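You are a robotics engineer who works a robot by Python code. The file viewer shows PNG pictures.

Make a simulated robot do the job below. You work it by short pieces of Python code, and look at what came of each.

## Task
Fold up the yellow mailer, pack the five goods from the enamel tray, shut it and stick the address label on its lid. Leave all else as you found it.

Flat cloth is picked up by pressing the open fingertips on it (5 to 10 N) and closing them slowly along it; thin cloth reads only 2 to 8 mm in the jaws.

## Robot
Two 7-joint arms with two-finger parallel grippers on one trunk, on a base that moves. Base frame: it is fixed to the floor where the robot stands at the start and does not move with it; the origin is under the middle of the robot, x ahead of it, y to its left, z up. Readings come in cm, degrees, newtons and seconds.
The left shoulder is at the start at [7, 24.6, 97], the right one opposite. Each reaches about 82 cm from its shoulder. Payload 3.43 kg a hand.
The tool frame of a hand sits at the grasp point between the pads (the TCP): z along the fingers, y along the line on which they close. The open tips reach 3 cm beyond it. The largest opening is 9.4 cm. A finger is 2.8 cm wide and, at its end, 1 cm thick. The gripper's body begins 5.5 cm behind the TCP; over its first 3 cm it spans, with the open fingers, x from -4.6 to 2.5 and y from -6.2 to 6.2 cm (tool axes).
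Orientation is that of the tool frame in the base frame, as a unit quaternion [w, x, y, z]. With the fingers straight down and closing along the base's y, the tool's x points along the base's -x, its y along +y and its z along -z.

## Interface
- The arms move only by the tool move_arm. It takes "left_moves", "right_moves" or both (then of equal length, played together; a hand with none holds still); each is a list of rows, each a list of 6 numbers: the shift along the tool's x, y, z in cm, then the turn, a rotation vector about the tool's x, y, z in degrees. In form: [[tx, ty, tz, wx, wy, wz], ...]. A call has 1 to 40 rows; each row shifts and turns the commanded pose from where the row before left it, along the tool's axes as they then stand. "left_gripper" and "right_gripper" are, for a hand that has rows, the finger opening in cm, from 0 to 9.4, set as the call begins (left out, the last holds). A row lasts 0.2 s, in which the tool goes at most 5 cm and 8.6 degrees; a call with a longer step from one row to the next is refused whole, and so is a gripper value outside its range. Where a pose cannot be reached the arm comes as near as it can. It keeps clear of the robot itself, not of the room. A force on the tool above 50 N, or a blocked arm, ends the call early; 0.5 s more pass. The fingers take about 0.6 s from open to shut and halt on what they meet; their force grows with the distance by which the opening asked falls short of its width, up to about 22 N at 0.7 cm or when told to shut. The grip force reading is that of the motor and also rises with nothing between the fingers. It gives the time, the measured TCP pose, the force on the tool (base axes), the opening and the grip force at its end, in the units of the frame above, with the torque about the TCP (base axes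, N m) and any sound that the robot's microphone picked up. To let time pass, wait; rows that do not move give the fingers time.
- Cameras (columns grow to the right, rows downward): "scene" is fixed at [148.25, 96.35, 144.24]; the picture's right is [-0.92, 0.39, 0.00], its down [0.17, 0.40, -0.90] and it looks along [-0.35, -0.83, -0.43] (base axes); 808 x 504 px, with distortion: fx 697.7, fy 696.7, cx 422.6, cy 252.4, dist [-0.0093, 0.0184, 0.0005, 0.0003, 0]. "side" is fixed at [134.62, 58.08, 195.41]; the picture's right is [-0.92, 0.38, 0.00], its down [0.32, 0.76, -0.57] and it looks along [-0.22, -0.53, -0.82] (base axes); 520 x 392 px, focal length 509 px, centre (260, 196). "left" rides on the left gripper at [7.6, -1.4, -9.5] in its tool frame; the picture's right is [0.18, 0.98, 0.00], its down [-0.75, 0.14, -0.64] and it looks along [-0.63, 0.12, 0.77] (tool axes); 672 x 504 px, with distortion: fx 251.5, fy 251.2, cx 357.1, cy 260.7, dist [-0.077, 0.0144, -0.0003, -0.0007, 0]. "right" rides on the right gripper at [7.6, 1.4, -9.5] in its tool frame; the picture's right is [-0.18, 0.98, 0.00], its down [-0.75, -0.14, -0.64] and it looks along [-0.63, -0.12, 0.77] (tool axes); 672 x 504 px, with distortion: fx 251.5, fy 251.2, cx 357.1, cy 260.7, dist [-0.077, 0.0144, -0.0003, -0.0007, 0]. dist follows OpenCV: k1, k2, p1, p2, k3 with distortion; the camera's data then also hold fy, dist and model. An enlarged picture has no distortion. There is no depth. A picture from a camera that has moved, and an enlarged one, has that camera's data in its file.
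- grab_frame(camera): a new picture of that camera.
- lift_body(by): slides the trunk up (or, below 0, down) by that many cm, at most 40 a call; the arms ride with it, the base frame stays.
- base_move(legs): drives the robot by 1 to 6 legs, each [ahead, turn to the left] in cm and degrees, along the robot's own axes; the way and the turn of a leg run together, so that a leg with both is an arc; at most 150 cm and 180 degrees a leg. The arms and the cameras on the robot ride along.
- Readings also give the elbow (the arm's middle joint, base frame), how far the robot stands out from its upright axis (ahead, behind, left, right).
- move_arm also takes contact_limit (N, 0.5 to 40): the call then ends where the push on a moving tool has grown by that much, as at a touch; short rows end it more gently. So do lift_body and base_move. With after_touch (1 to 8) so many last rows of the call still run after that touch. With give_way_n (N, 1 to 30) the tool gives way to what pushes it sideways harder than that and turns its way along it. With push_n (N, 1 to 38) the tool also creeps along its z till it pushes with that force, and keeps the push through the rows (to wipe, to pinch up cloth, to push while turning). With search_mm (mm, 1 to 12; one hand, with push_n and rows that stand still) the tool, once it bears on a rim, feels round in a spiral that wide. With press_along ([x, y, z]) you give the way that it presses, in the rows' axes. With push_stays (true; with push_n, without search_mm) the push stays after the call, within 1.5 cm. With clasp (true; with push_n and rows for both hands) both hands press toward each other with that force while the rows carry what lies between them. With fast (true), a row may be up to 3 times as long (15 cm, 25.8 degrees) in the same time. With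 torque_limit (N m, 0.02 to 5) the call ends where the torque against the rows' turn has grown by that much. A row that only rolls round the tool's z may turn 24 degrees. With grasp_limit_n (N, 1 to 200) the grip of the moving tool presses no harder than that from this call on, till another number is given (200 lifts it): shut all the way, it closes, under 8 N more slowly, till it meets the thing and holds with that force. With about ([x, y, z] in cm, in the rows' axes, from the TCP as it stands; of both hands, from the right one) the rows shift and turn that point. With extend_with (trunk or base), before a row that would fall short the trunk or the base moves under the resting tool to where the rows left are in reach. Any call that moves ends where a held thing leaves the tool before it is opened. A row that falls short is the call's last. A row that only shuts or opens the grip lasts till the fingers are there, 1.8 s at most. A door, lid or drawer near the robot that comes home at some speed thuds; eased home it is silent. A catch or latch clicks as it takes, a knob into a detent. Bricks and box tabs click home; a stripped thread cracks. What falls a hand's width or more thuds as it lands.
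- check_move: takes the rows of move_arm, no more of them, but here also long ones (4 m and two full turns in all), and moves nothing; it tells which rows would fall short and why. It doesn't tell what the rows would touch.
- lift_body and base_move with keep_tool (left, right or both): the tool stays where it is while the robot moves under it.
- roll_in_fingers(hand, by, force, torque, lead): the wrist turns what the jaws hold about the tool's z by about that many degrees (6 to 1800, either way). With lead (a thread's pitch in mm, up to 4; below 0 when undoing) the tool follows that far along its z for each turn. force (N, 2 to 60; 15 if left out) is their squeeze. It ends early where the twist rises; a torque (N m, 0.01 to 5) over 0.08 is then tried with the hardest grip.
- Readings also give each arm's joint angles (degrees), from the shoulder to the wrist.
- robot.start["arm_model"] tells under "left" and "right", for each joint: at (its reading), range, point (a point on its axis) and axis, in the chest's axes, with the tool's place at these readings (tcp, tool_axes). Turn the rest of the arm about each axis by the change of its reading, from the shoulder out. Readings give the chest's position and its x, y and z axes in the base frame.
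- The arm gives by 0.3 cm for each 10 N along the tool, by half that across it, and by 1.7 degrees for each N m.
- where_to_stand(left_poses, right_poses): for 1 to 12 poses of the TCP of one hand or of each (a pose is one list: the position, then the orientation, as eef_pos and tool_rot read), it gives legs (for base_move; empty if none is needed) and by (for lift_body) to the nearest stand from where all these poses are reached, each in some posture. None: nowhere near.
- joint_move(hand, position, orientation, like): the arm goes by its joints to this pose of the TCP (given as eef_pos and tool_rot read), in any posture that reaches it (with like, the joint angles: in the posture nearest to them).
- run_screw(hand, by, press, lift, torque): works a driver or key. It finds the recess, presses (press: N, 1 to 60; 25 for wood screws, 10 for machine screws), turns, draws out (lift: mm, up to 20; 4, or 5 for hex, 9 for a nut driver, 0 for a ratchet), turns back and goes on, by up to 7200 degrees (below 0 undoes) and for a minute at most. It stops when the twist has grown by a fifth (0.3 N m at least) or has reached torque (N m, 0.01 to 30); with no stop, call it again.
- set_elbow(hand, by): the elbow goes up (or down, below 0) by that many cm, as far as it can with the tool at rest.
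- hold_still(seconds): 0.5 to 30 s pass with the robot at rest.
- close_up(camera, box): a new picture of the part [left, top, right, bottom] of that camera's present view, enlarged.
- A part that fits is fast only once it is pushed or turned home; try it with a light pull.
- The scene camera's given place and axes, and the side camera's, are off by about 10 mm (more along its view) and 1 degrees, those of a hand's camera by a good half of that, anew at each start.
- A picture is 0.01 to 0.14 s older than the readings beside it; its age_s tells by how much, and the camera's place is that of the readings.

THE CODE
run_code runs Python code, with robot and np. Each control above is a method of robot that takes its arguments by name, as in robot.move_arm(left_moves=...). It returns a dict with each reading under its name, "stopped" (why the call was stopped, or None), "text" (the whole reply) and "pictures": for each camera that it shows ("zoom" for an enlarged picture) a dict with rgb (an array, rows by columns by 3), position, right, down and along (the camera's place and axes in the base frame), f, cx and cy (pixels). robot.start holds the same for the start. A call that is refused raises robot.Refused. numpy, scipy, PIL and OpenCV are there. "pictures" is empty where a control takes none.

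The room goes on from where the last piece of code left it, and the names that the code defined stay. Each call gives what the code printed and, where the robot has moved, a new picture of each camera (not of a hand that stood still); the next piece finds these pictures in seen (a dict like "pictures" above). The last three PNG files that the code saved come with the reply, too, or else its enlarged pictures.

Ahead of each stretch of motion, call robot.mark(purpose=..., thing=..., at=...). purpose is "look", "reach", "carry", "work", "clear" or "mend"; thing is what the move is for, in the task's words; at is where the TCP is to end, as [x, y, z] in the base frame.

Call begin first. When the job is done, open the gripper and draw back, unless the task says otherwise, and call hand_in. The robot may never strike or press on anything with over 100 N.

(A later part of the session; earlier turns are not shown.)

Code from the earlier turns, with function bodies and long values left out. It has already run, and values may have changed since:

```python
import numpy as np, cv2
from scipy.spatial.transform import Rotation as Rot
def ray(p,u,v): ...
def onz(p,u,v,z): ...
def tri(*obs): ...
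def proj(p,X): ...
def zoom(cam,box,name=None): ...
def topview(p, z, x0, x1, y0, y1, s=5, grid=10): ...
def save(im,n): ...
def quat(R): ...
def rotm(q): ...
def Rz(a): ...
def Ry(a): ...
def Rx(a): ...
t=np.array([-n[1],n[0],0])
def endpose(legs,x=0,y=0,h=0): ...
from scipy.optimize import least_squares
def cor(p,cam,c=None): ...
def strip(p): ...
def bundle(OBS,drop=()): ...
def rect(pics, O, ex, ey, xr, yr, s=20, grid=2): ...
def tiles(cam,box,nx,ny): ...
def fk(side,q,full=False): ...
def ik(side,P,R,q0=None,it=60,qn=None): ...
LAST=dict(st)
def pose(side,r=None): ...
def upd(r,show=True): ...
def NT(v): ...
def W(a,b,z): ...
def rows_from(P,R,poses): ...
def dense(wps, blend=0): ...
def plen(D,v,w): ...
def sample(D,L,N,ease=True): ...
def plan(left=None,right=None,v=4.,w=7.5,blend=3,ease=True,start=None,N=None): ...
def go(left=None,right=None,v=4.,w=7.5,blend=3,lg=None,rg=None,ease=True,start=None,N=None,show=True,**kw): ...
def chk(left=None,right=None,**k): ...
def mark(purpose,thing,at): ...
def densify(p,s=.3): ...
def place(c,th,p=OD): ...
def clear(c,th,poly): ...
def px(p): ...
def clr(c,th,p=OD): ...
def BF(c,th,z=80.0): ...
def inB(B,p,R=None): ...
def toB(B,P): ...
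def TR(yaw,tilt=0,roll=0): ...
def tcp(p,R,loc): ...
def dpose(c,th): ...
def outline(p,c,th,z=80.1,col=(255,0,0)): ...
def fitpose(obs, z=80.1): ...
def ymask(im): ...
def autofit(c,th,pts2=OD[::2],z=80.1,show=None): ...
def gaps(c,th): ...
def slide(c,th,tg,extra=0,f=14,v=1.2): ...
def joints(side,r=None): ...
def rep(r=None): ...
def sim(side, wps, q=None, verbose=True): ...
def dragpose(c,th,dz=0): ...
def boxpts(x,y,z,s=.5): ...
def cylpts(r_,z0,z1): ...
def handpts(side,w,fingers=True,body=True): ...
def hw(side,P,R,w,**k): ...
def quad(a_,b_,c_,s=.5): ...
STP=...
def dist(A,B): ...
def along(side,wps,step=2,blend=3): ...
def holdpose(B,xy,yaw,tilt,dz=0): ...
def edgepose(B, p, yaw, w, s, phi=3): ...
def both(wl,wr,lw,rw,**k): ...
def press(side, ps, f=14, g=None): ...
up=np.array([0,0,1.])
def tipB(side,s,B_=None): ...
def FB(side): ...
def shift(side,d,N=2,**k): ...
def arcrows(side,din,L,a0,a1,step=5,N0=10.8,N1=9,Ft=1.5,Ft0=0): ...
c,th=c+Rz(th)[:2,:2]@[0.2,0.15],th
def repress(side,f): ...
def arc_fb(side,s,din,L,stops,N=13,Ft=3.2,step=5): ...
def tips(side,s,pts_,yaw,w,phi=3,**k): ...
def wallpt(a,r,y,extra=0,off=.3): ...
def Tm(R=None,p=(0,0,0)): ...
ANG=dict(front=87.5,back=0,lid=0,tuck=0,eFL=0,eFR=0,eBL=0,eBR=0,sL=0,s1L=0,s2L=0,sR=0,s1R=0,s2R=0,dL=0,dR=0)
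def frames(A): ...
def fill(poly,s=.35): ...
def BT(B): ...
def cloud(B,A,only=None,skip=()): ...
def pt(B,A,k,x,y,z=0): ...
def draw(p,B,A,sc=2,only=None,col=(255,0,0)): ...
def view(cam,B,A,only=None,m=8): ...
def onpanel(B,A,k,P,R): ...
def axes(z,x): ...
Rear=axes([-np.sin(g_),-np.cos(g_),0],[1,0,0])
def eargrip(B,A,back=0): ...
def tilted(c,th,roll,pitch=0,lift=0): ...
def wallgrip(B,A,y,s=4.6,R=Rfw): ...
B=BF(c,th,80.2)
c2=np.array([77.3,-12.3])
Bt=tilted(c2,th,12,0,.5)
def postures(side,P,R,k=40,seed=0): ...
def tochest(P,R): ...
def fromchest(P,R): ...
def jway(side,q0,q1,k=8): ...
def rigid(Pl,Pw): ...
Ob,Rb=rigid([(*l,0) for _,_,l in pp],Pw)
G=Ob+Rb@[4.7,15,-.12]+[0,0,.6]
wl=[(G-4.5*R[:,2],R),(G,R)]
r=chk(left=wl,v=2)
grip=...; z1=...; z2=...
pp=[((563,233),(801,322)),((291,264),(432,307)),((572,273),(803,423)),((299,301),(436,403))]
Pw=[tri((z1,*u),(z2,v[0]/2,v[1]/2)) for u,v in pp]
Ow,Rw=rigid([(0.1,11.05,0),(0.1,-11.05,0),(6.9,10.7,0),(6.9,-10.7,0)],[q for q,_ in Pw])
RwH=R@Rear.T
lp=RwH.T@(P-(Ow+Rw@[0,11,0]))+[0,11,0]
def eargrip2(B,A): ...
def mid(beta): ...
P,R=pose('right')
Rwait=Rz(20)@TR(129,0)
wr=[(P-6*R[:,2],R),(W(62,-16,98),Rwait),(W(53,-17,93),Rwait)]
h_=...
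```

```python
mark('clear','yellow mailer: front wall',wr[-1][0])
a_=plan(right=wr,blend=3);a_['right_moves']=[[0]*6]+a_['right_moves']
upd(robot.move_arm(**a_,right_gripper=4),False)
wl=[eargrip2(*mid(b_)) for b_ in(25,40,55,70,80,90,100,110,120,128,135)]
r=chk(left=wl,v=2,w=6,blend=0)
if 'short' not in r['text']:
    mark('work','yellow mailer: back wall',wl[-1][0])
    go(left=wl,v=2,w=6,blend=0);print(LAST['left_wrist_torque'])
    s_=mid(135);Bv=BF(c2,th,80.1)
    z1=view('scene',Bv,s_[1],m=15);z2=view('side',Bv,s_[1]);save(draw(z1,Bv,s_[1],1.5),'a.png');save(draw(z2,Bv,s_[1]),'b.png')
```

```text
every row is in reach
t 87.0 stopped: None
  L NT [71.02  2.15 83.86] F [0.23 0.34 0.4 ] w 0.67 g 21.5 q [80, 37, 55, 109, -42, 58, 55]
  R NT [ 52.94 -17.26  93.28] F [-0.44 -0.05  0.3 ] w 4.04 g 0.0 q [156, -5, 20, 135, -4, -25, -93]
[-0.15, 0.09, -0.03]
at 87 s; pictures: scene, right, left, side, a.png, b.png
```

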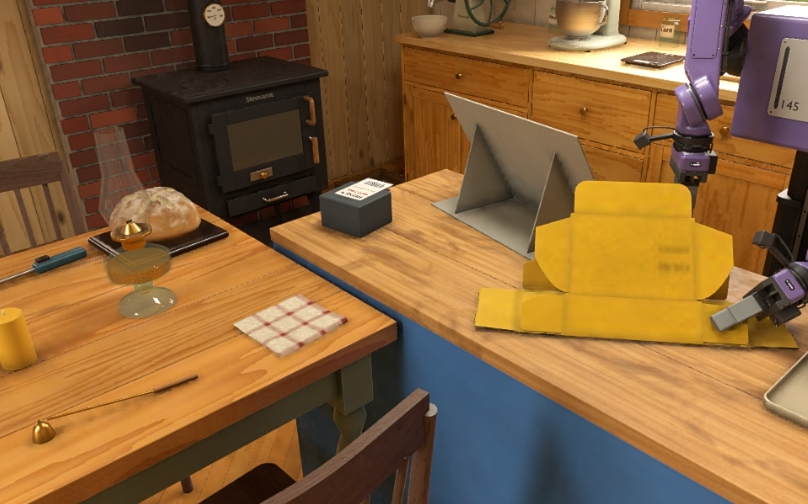

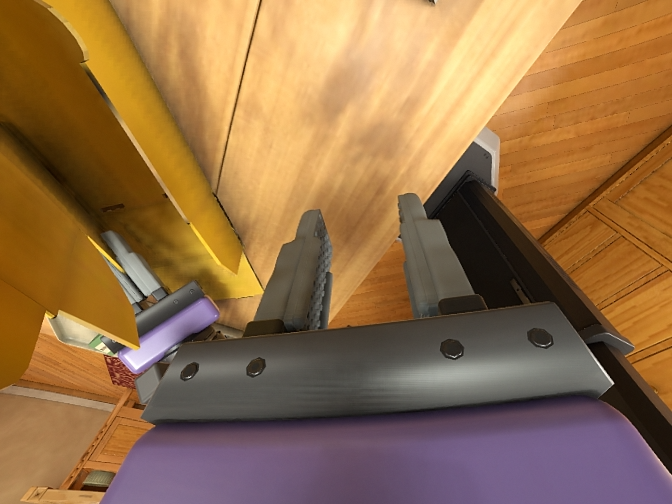

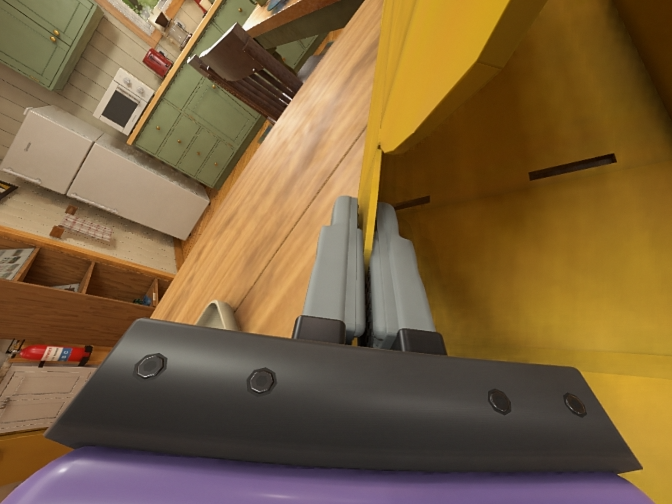

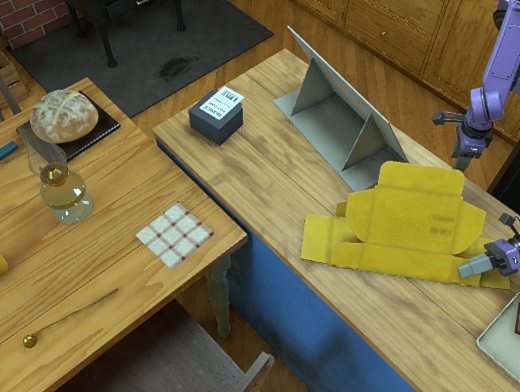

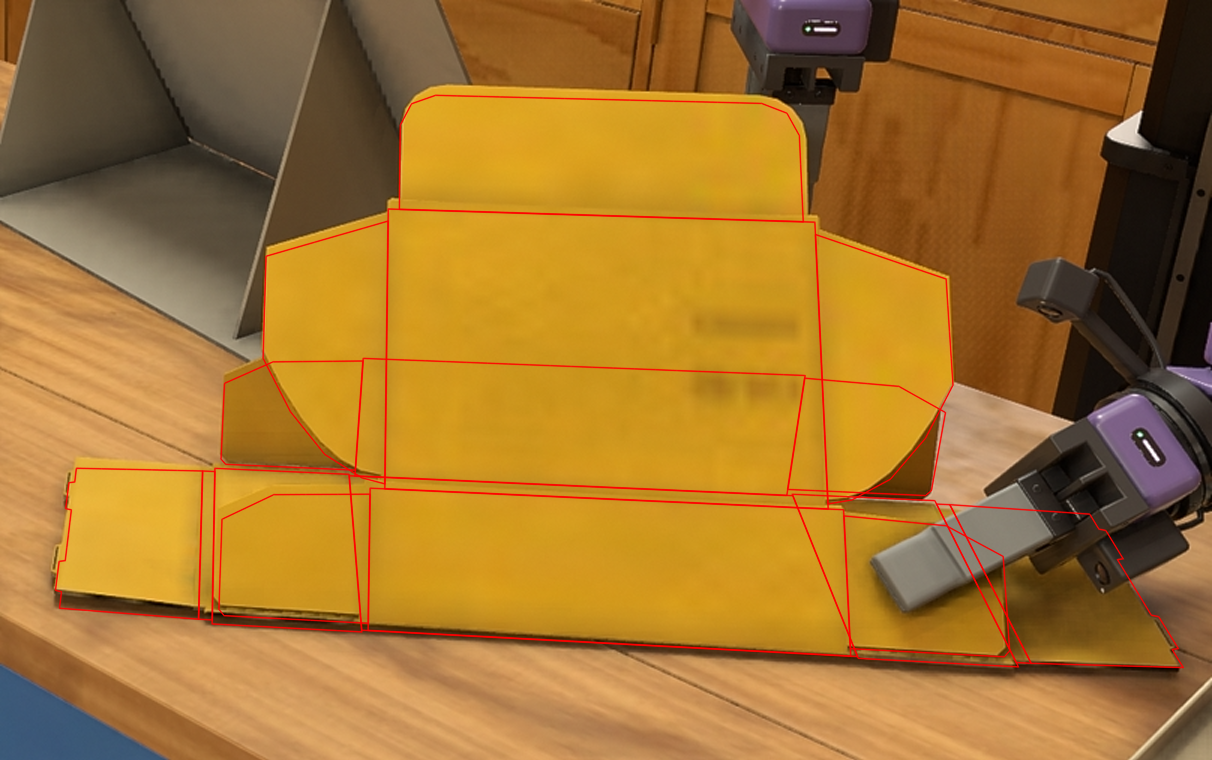

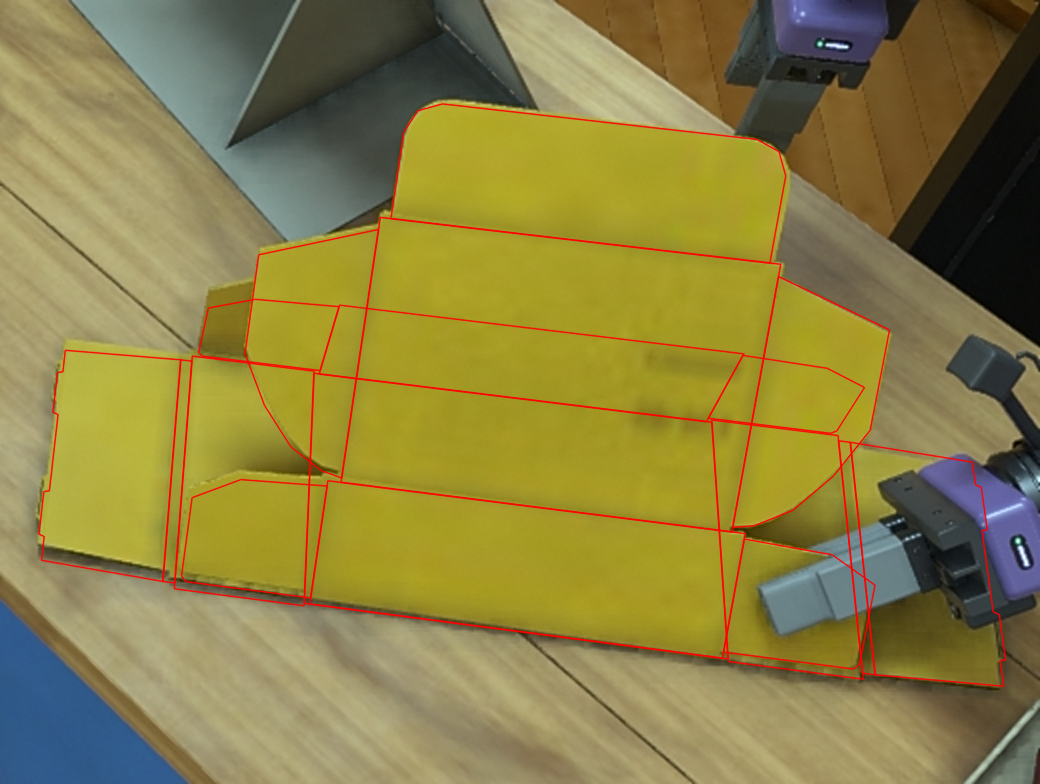

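```python
go(left=[eargrip2(*mid(b_)) for b_ in(125,115,105,97,90)],v=2,w=6,blend=0)
r=upd(robot.hold_still(seconds=.6),False);print(B[1].T@r['left_wrist_torque'],FB('left'))
s_=mid(90);z1=view('scene',Bv,s_[1],m=15);z2=view('side',Bv,s_[1]);save(draw(z1,Bv,s_[1],1.3),'a.png')
z3=cor(robot.grab_frame(camera='right')['pictures']['right'],'right');save(draw(z3,Bv,s_[1],1.6),'b.png')
```

```text
t 89.4 stopped: None
  L NT [73.43  4.18 85.15] F [ 0.06 -0.13 -0.9 ] w 0.68 g 21.9 q [80, 47, 64, 102, -15, 11, 90]
  R NT [ 52.95 -17.26  93.28] F [ 0.32 -0.01  0.  ] w 4.04 g 0.1 q [156, -5, 20, 135, -4, -25, -93]
[ 0.11  0.02 -0.01] [-0.26 -0.15 -0.4 ]
at 90 s; pictures: scene, left, side, a.png, b.png
```

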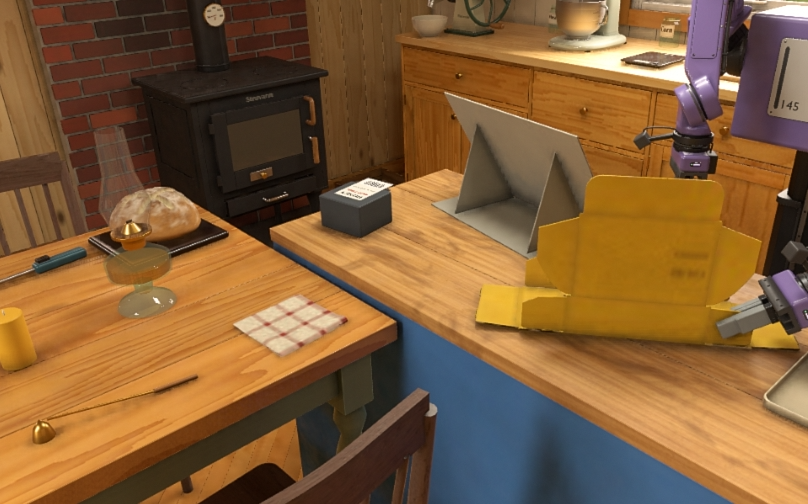

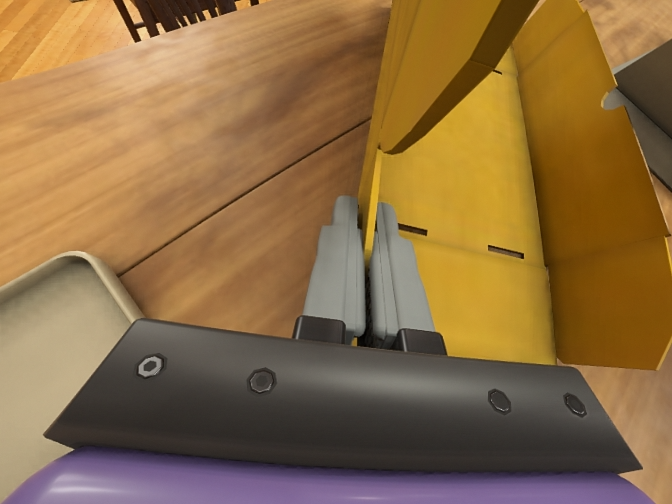

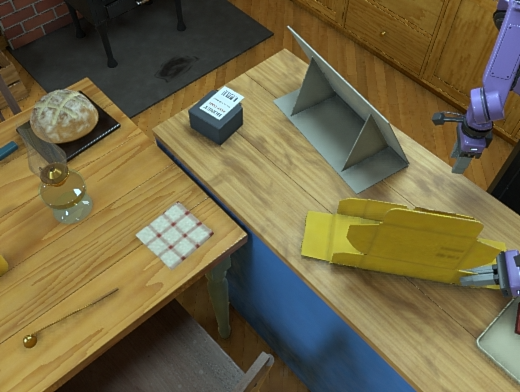

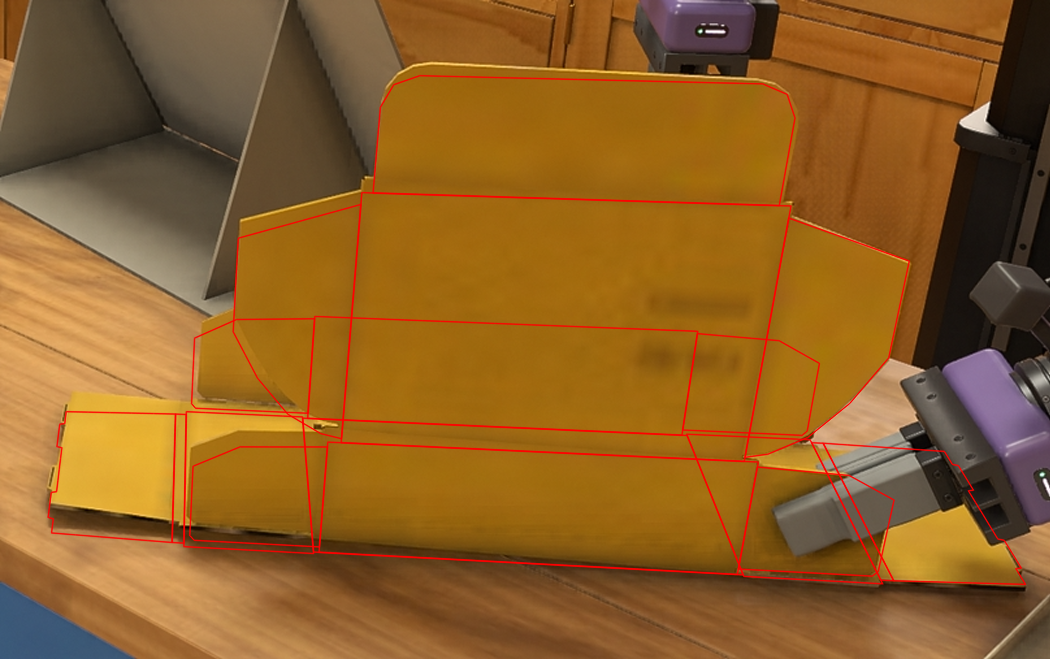

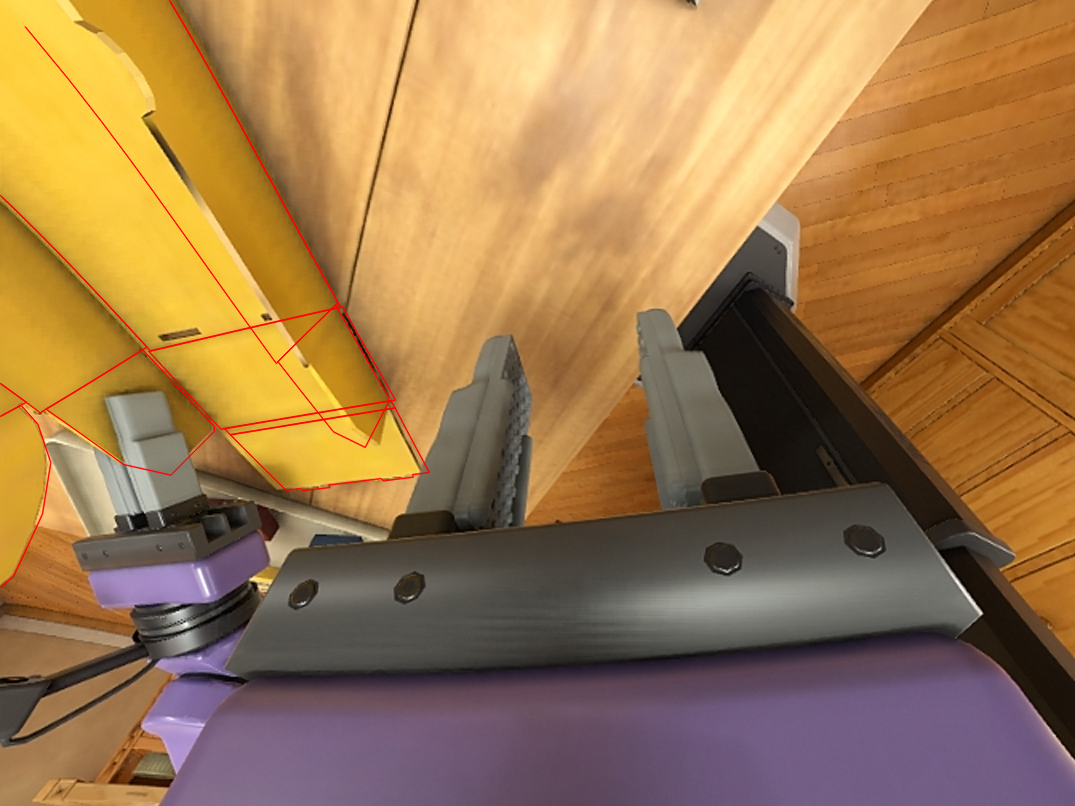

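```python
mark('clear','yellow mailer: back wall',pose('left')[0]-.3*up)
P,R=pose('left');upd(robot.move_arm(left_moves=[[float(x) for x in R.T@(-.3*up)]+[0,0,0],[0]*6],left_gripper=4))
def fitmodel(obs,c,th,A,free,z=80.1):
    def un(x): return BF(x[:2],x[2],z),dict(A,**dict(zip(free,x[3:])))
    def res(x):
        B_,A_=un(x);return np.concatenate([(proj(p,pt(B_,A_,k,*l))[0]-[u,v])*np.linalg.norm(pt(B_,A_,k,*l)-p['position'])/p['f'] for p,u,v,k,l in obs])
    s=least_squares(res,[c[0],c[1],th]+[A[k] for k in free],loss='soft_l1',f_scale=.15);x=s.x
    print('fit',x[:3],dict(zip(free,x[3:].round(1).tolist())),'res',np.abs(res(x)).reshape(-1,2).max(1).round(2));return x[:2],x[2],un(x)[1]
A=dict(ANG,back=89,front=78)
z1=view('side',Bv,A);save(draw(z1,Bv,A),'a.png')
z2=cor(zoom('left',[370,0,672,380]),'left');save(draw(z2,Bv,A,1.5),'b.png')
```

```text
t 90.6 stopped: None
  L NT [73.46  4.   84.9 ] F [ 0.12 -0.26 -0.1 ] w 3.97 g 0.1 q [80, 47, 65, 102, -16, 11, 90]
  R NT [ 52.95 -17.26  93.28] F [-0.24  0.51  0.  ] w 4.04 g 0.1 q [156, -5, 20, 135, -4, -25, -93]
at 91 s; pictures: scene, left, side, a.png, b.png
```

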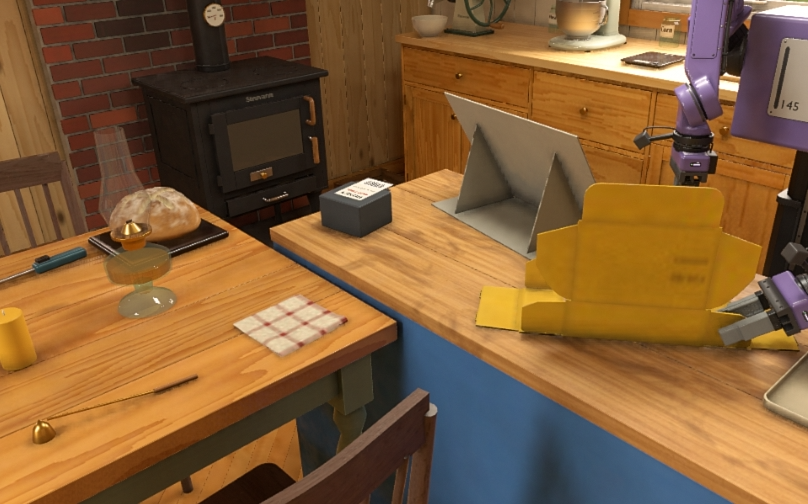

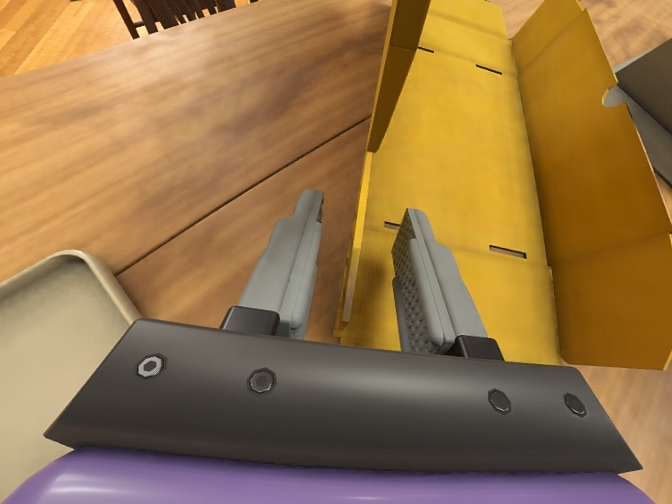

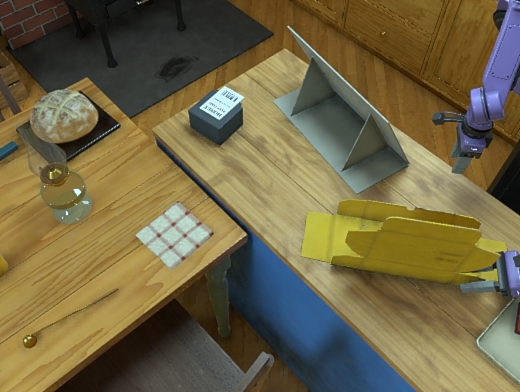

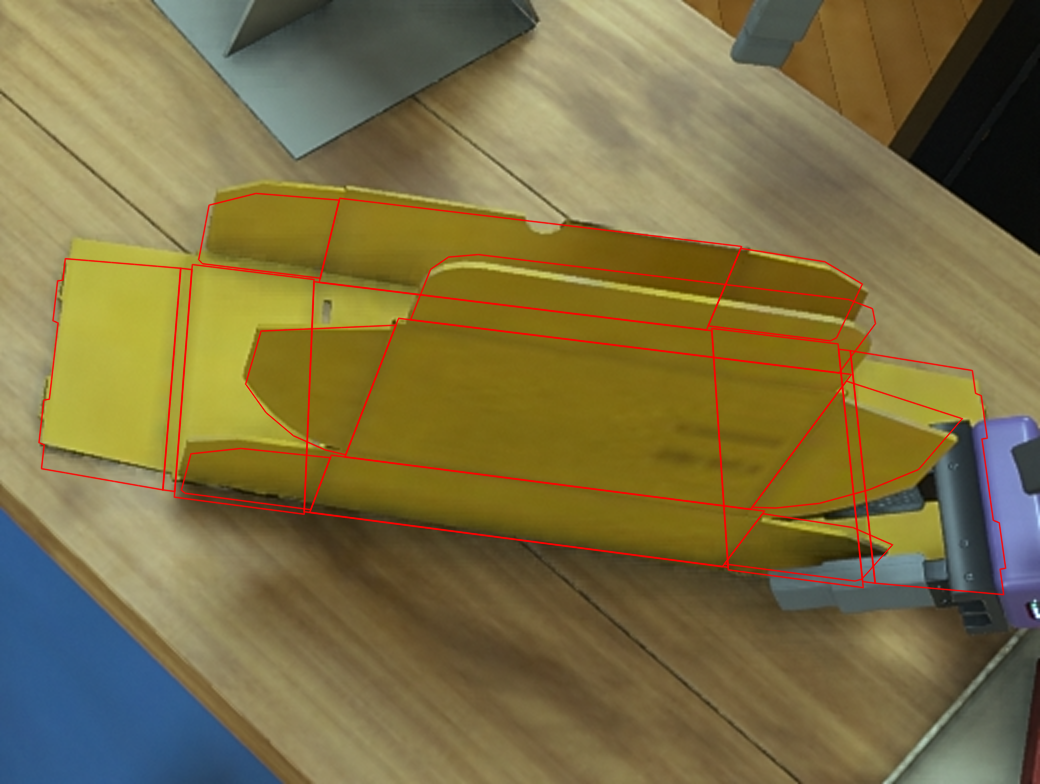

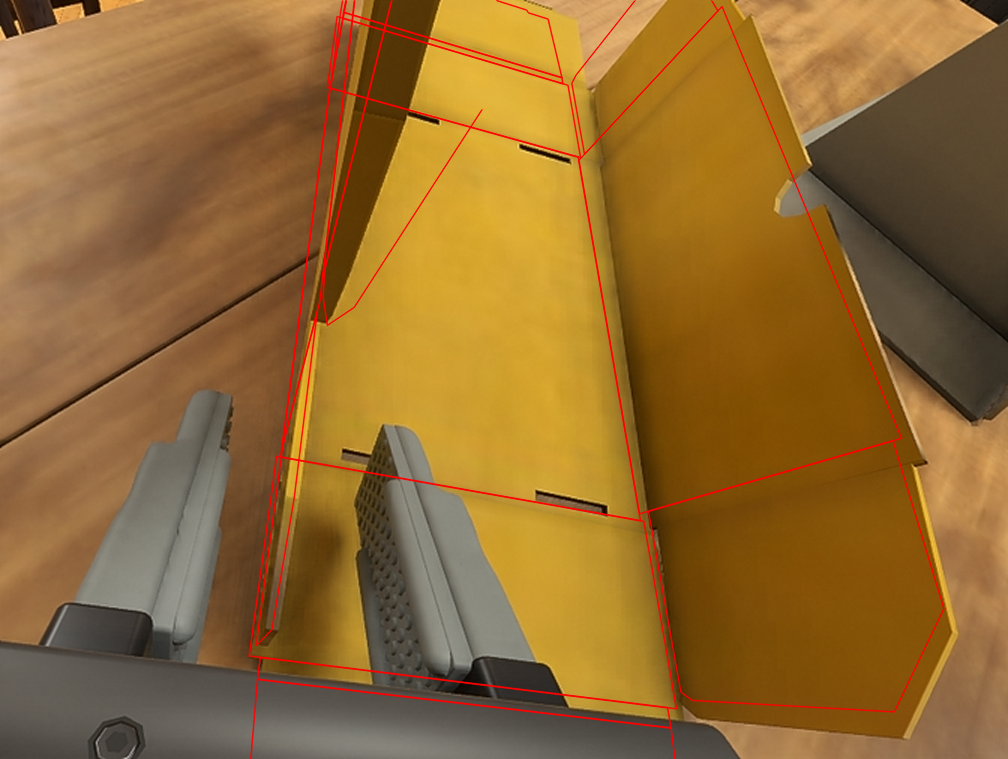

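```python
obs=[(z1,u/2,v/2,k,l) for u,v,k,l in((72,238,'s2R',(-6.88,-6.7)),(43,446,'s2R',(6.88,-6.7)),(346,188,'front',(-6.85,-11)),(748,249,'front',(-6.85,11)),(762,517,'back',(7,11)),(394,322,'lid',(14.55,-10.3)),(845,390,'lid',(14.55,10.3)))]
obs+=[(z2,u/1.5,v/1.5,k,l) for u,v,k,l in((571,502,'base',(-3.92,10.71)),(545,153,'base',(-3.92,-10.71)),(917,464,'front',(-6.85,11)),(314,321,'back',(7,11)))]
c,th,A=fitmodel(obs,c2,th,A,['front','back','lid','sR']);B=BF(c,th,80.25);Bv=BF(c,th,80.1)
```

```text
fit [ 76.49 -12.73  37.35] {'front': 81.9, 'back': 82.7, 'lid': 3.7, 'sR': -2.1} res [0.09 0.07 0.12 0.28 0.16 0.05 0.19 0.11 0.28 0.61 0.6 ]
at 91 s; pictures: none, as the robot has not moved
```

```python
pa=zoom('left',[370,0,672,380]);sa=zoom('side',[320,190,500,300])
upd(robot.hold_still(seconds=8),False)
pb=zoom('left',[370,0,672,380]);sb=zoom('side',[320,190,500,300])
def diffim(a_,b_):
    g1=cv2.cvtColor(a_['rgb'],cv2.COLOR_RGB2GRAY);g2=cv2.cvtColor(b_['rgb'],cv2.COLOR_RGB2GRAY);return np.stack([g1,g2,g2],-1)
save(np.hstack([diffim(pa,pb),cv2.resize(diffim(sa,sb),(672,506))]),'a.png')
```

```text
at 99 s; pictures: scene, side, a.png
```

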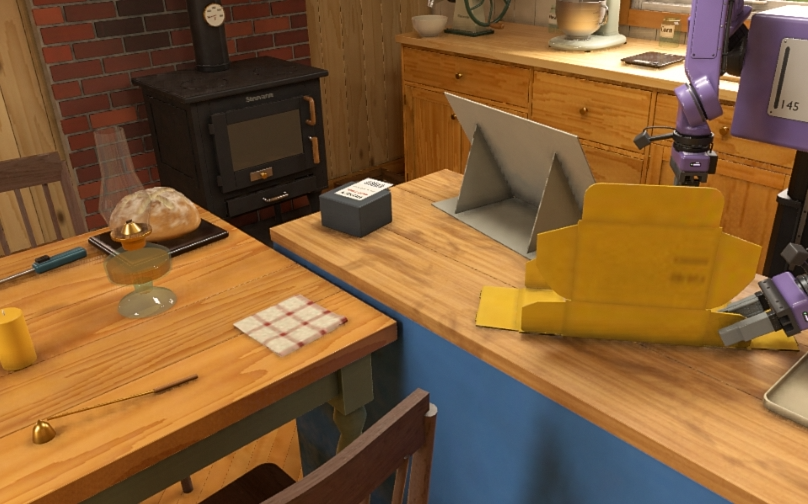

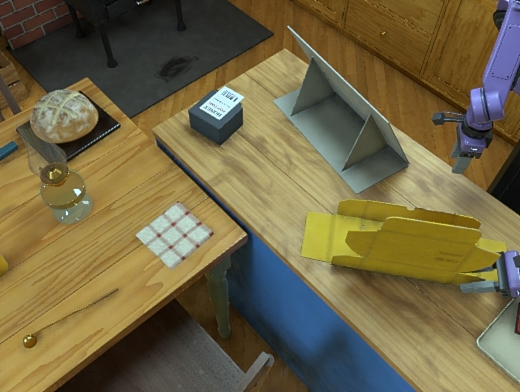

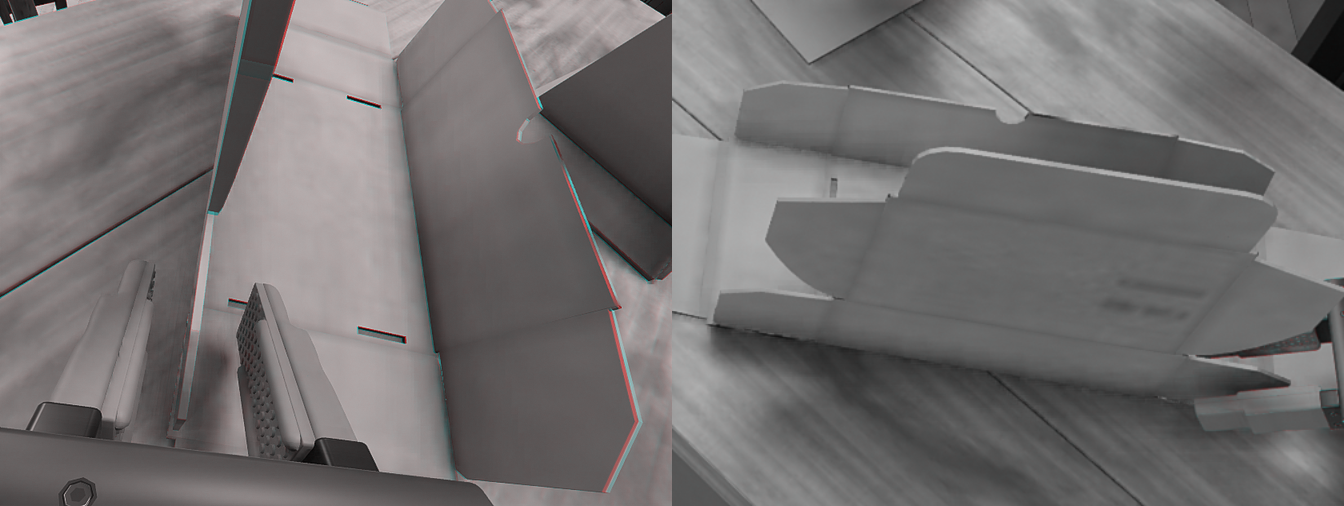

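```python
A.update(front=82,back=84,lid=3,sR=0)
A90=dict(A,front=89)
G=wallgrip(B,A90,-4.5,4.4);G=(G[0]-.35*B[1][:,0],G[1])
wr=[(G[0]+7*up,G[1]),G]
al=along('right',wr);print('stand %.1f box %.1f'%(min(dist(hw('right',p,r_,4),STP) for p,r_ in al),min(dist(hw('right',p,r_,4),cloud(B,A)) for p,r_ in al)));sim('right',wr)
# left: outer pad's upper tip corner pushes the back ear
Rl=B[1]@Ry(-90)@Rear;print(Rot.from_matrix(Rl.T@pose('left')[1]).as_rotvec(degrees=True),Rl.T@B[1][:,0])
def earpush(e,s=5.3,w=4,z=4.3,wall=88):
    A_=dict(A,back=wall,eBL=e);p=pt(B,A_,'eBL',z,s,-.25)
    return tcp(p,Rl,[1.4,-w/2,3]),Rl
for e in(0,20,45,70,90,110,125,135):
    P_,R_=earpush(e);A_=dict(A,back=88,eBL=e);h_=hw('left',P_,R_,4)
    print(e,toB(B,P_),'ear %.1f rest %.1f R %.1f'%(dist(h_,cloud(B,A_,only=('eBL',))),dist(h_,cloud(B,A_,skip=('eBL',))),dist(h_,hw('right',*G,.7))))
print(toB(B,pose('left')[0]))
```

```text
stand 2.0 box 1.5
  sim r [131, 1, 12, 91, -2, -47, -98] err 0.0 elbow [ 49. -28. 134.] wrist [ 73. -21. 111.]
  sim r [121, 0, 10, 87, -4, -40, -99] err 0.0 elbow [ 52. -27. 129.] wrist [ 73. -21. 104.]
[ 1.96 -0.11 -0.72] [ 0. -1. -0.]
0 [ 5.8  19.6   4.58] ear 0.2 rest 2.0 R 19.4
20 [ 3.97 19.36  4.64] ear 0.2 rest 2.0 R 18.4
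45 [ 1.98 18.22  4.71] ear 0.2 rest 2.1 R 16.7
70 [ 0.66 16.35  4.76] ear 0.2 rest 2.1 R 14.6
90 [ 0.25 14.55  4.77] ear 0.2 rest 2.2 R 12.9
110 [ 0.49 12.72  4.76] ear 0.1 rest 2.2 R 11.5
125 [ 1.07 11.46  4.74] ear 0.1 rest 2.1 R 10.7
135 [ 1.63 10.73  4.72] ear 0.1 rest 1.4 R 10.4
[ 7.74 15.16  4.61]
at 99 s; pictures: none, as the robot has not moved
```

```python
wr=[(W(64,-15,93),G[1]),(G[0]+7*up,G[1]),(G[0]+4*up,G[1]),G]
P0_=inB(B,[7.3,19.4,4.6]);wl=[(P0_,Rl)]
a_,ps=both(wl,wr,4,4,blend=2)
mark('reach','yellow mailer: front wall',G[0])
upd(robot.move_arm(**a_),False);print(toB(B,pose('right')[0]),toB(B,G[0]))
grip('right',0)
wl=[earpush(e) for e in(0,15,30,45,60,75,90,105,120,135)]
mark('work','yellow mailer: back left ear',wl[-1][0])
go(left=wl,v=1.5,blend=.5);print(toB(B,pose('left')[0]),FB('left'))
z2=cor(robot.grab_frame(camera='left')['pictures']['left'],'left');save(draw(z2,Bv,dict(A,front=89,back=88,eBL=135),1.6),'a.png')
```

```text
rows 9 hand-hand 15.7 stand 5.1
[-7.94 -4.45  4.11] [-7.93 -4.5   4.4 ]
t 101.8 stopped: None
  L NT [70.45  7.26 84.84] F [-0.09  0.03 -0.4 ] w 3.97 g 0.0 q [79, 55, 65, 108, -18, 7, 88]
  R NT [ 72.91 -21.05  84.39] F [ 0.63 -0.02  1.5 ] w 0.71 g 22.4 q [121, 0, 11, 87, -5, -40, -99]
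  ! left_mean force: [0.01, 0.1, 0.02]
  ! right_mean force: [0.6, 0.67, 0.87]
t 104.5 stopped: None
  L NT [71.28 -3.15 85.07] F [-1.49  2.35  0.2 ] w 3.98 g 0.0 q [80, 37, 64, 103, -12, 19, 86]
  R NT [ 72.93 -21.1   84.4 ] F [ 2.47 -1.11 -0.2 ] w 0.71 g 22.3 q [121, 0, 11, 87, -5, -40, -99]
[ 1.67 10.78  4.82] [0.24 2.77 0.2 ]
at 105 s; pictures: scene, right, left, side, a.png
```

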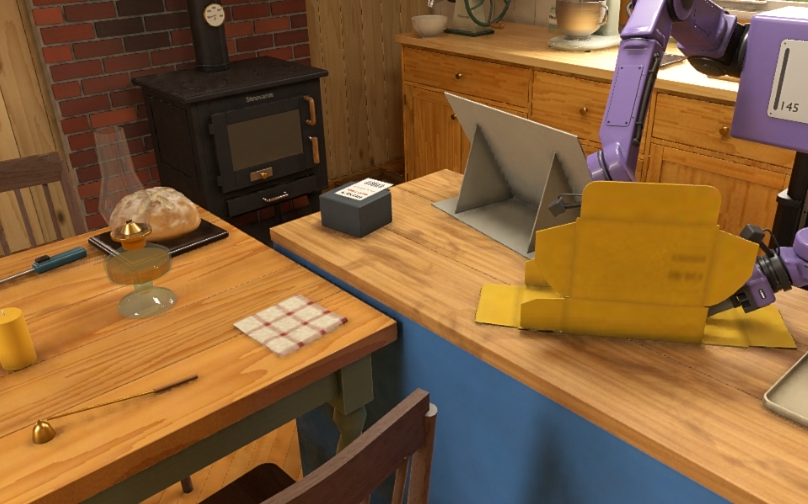

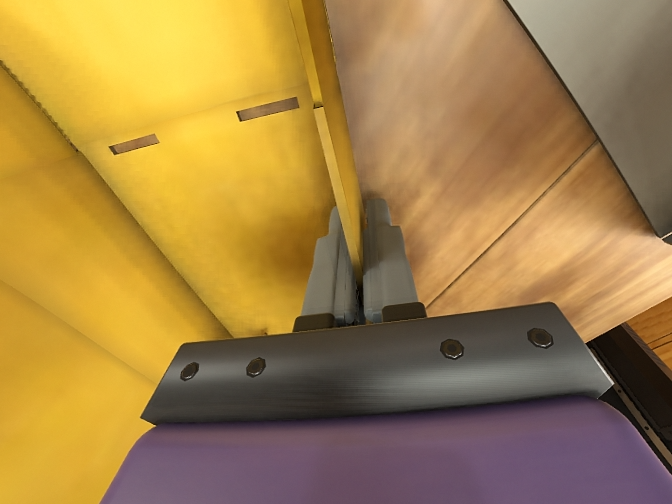

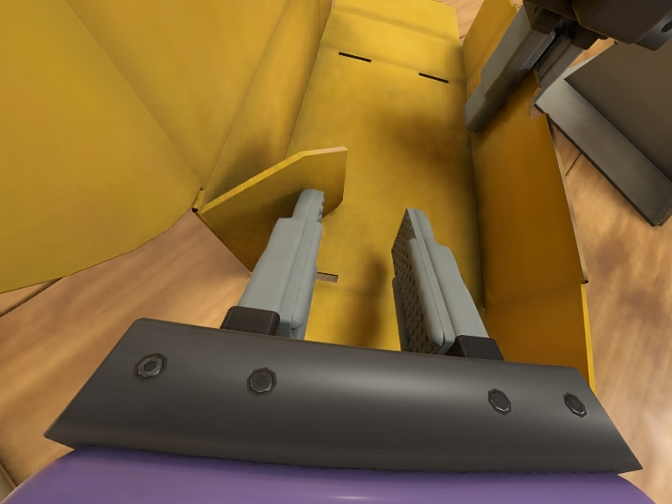

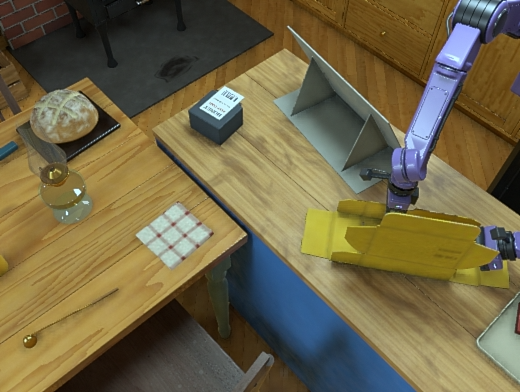

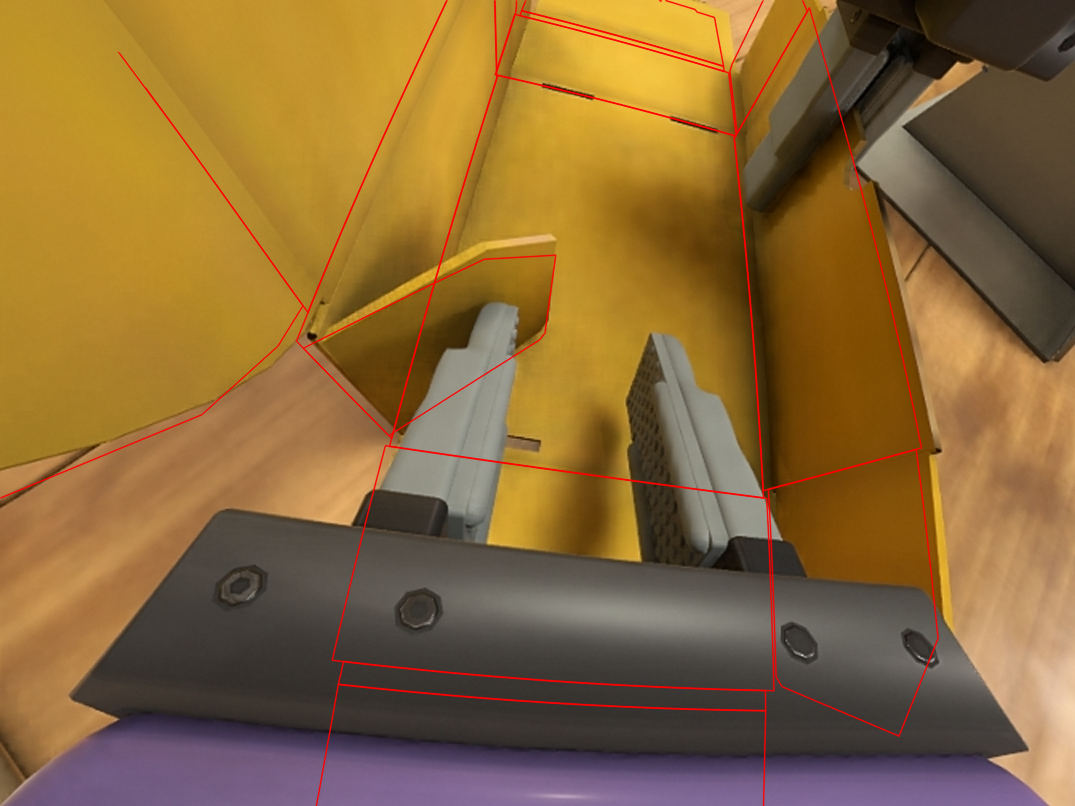

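```python
def pushat(B,A,k,xy,R,w,ref,fingers=(-1,1),gap=.25,only_tip=True):
    # tool pose whose fingertips just touch the panel's outer face, with tool point ref over xy
    M=BT(B)@frames(A)[k];nn=-M[:3,2];p=(M@[xy[0],xy[1],-gap,1])[:3]
    C=np.array([[x,s*(w/2+y),3] for x in(-1.4,1.4) for s in fingers for y in(0,.9)]);d=((C-ref)@R.T)@nn
    return p-d.min()*nn-R@np.array(ref,float),R
P,R=pose('left')
w0=[(inB(B,[0.6,15,4.8]),Rl),(inB(B,[-1.5,22.5,4.8]),Rl)]
mark('reach','yellow mailer: front left ear',inB(B,[-9.6,19.5,4.7]))
go(left=w0,v=3,blend=2,show=False)
z2=cor(robot.grab_frame(camera='left')['pictures']['left'],'left');save(draw(z2,Bv,dict(A,front=89,back=86,eBL=90),1.6),'a.png')
wl=[pushat(B,dict(A,front=89,eFL=e),'eFL',(-4.3,4.9),Rl,.6,(1.4,0,3)) for e in(0,15,30,45,60,75,90,105,120,135)]
for e,(P_,R_) in zip((0,15,30,45,60,75,90,105,120,135),wl):
    A_=dict(A,front=89,eFL=e,eBL=90);h_=hw('left',P_,R_,.6)
    print(e,toB(B,P_),'ear %.1f rest %.1f R %.1f'%(dist(h_,cloud(B,A_,only=('eFL',))),dist(h_,cloud(B,A_,skip=('eFL',))),dist(h_,hw('right',*G,.7))))
```

```text
0 [-8.92 19.2   4.56] ear 0.1 rest 2.0 R 16.8
15 [-7.57 19.4   4.59] ear 0.1 rest 2.0 R 17.0
30 [-6.14 19.19  4.61] ear 0.1 rest 2.0 R 16.8
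45 [-4.79 18.54  4.63] ear 0.2 rest 2.0 R 16.2
60 [-3.66 17.48  4.65] ear 0.1 rest 2.0 R 15.2
75 [-2.89 16.11  4.67] ear 0.2 rest 2.1 R 14.1
90 [-2.58 14.55  4.67] ear 0.2 rest 2.0 R 12.7
105 [-2.6  13.57  4.67] ear 0.2 rest 1.9 R 11.9
120 [-2.81 12.58  4.67] ear 0.1 rest 1.9 R 11.0
135 [-3.23 11.61  4.66] ear 0.2 rest 2.0 R 10.1
at 106 s; pictures: scene, left, side, a.png
```

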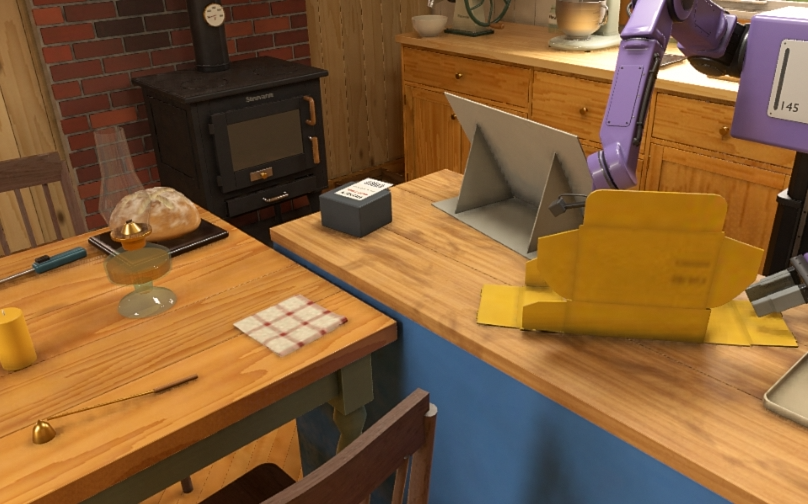

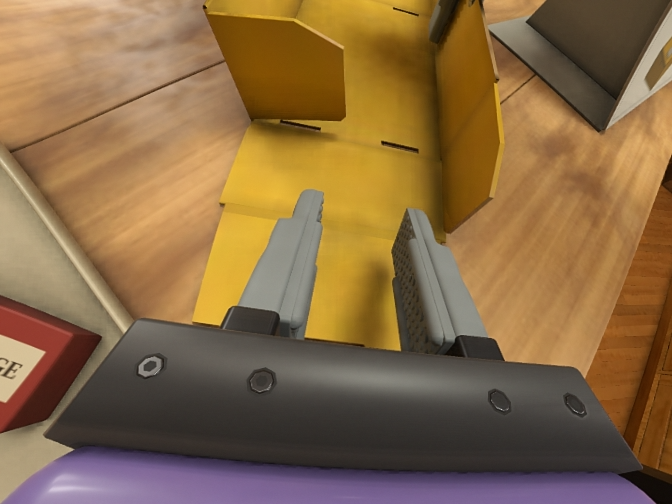

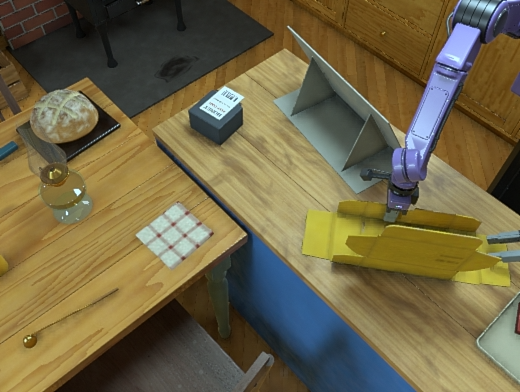

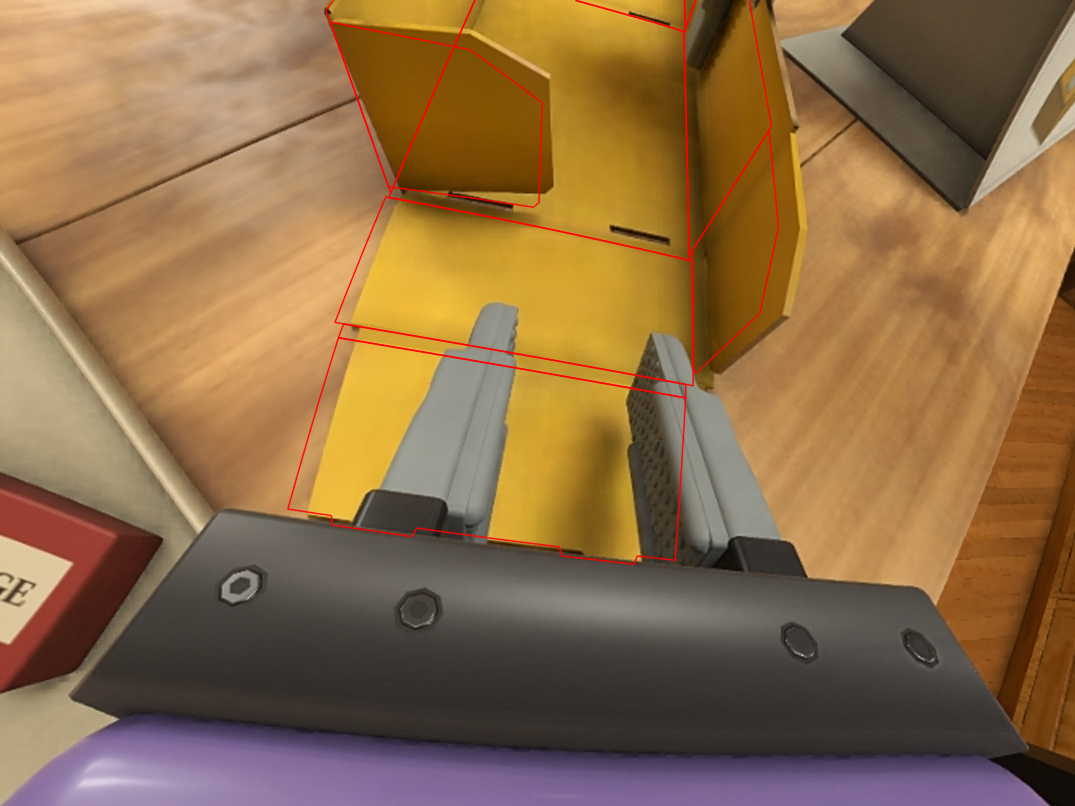

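```python
obs=[(z2,u/1.6,v/1.6,k,l) for u,v,k,l in((481,200,'base',(3.92,10.71)),(640,234,'base',(-3.92,10.71)),(650,18,'base',(-3.92,-10.71)),(309,516,'s2L',(6.88,6.7)),(351,325,'sL',(7.55,7.05)),(549,77,'eBL',(5.1,7.05,-.12)),(469,32,'eBL',(6.45,4.6,-.12)),(331,17,'eBL',(6.7,0,-.12)),(803,230,'eFL',(-6.45,4.6,-.12)),(787,316,'eFL',(-5.1,7.05,-.12)),(795,130,'front',(-6.85,11,-.12)))]
c,th,A=fitmodel(obs,c,th,dict(A,front=89,eBL=90),['front','back','eBL','eFL'],z=80.2);B=BF(c,th,80.25);Bv=BF(c,th,80.2);print(toB(B,pose('right')[0]))
Rl=B[1]@Ry(-90)@Rear
wl=[(inB(B,[-9.8,22.3,4.7]),Rl),(inB(B,[-9.6,19.6,4.6]),Rl)]+[pushat(B,dict(A,eFL=e),'eFL',(-4.3,4.9),Rl,.6,(1.4,0,3)) for e in(15,30,45,60,75,90,105,120,133)]
mark('work','yellow mailer: front left ear',wl[-1][0])
go(left=wl,v=2,blend=.8,lg=.6);print(toB(B,pose('left')[0]),FB('left'))
z2=cor(robot.grab_frame(camera='left')['pictures']['left'],'left');save(draw(z2,Bv,dict(A,eFL=133),1.6),'a.png')
```

```text
fit [ 75.9  -13.27  37.27] {'front': 88.9, 'back': 79.8, 'eBL': 91.2, 'eFL': -0.2} res [0.13 0.13 0.43 0.28 0.14 0.04 0.06 0.23 0.07 0.04 0.03]
[-7.11 -4.38  4.14]
t 109.4 stopped: None
  L NT [66.12 -5.78 84.79] F [-1.02  1.01 -0.8 ] w 0.51 g 0.0 q [77, 36, 65, 111, -15, 31, 80]
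  R NT [ 72.82 -21.17  84.43] F [ 1.08 -1.99  0.1 ] w 0.71 g 22.2 q [121, 0, 11, 87, -5, -40, -99]
[-3.25 11.88  4.54] [-0.2   1.42 -0.8 ]
at 109 s; pictures: scene, left, side, a.png
```

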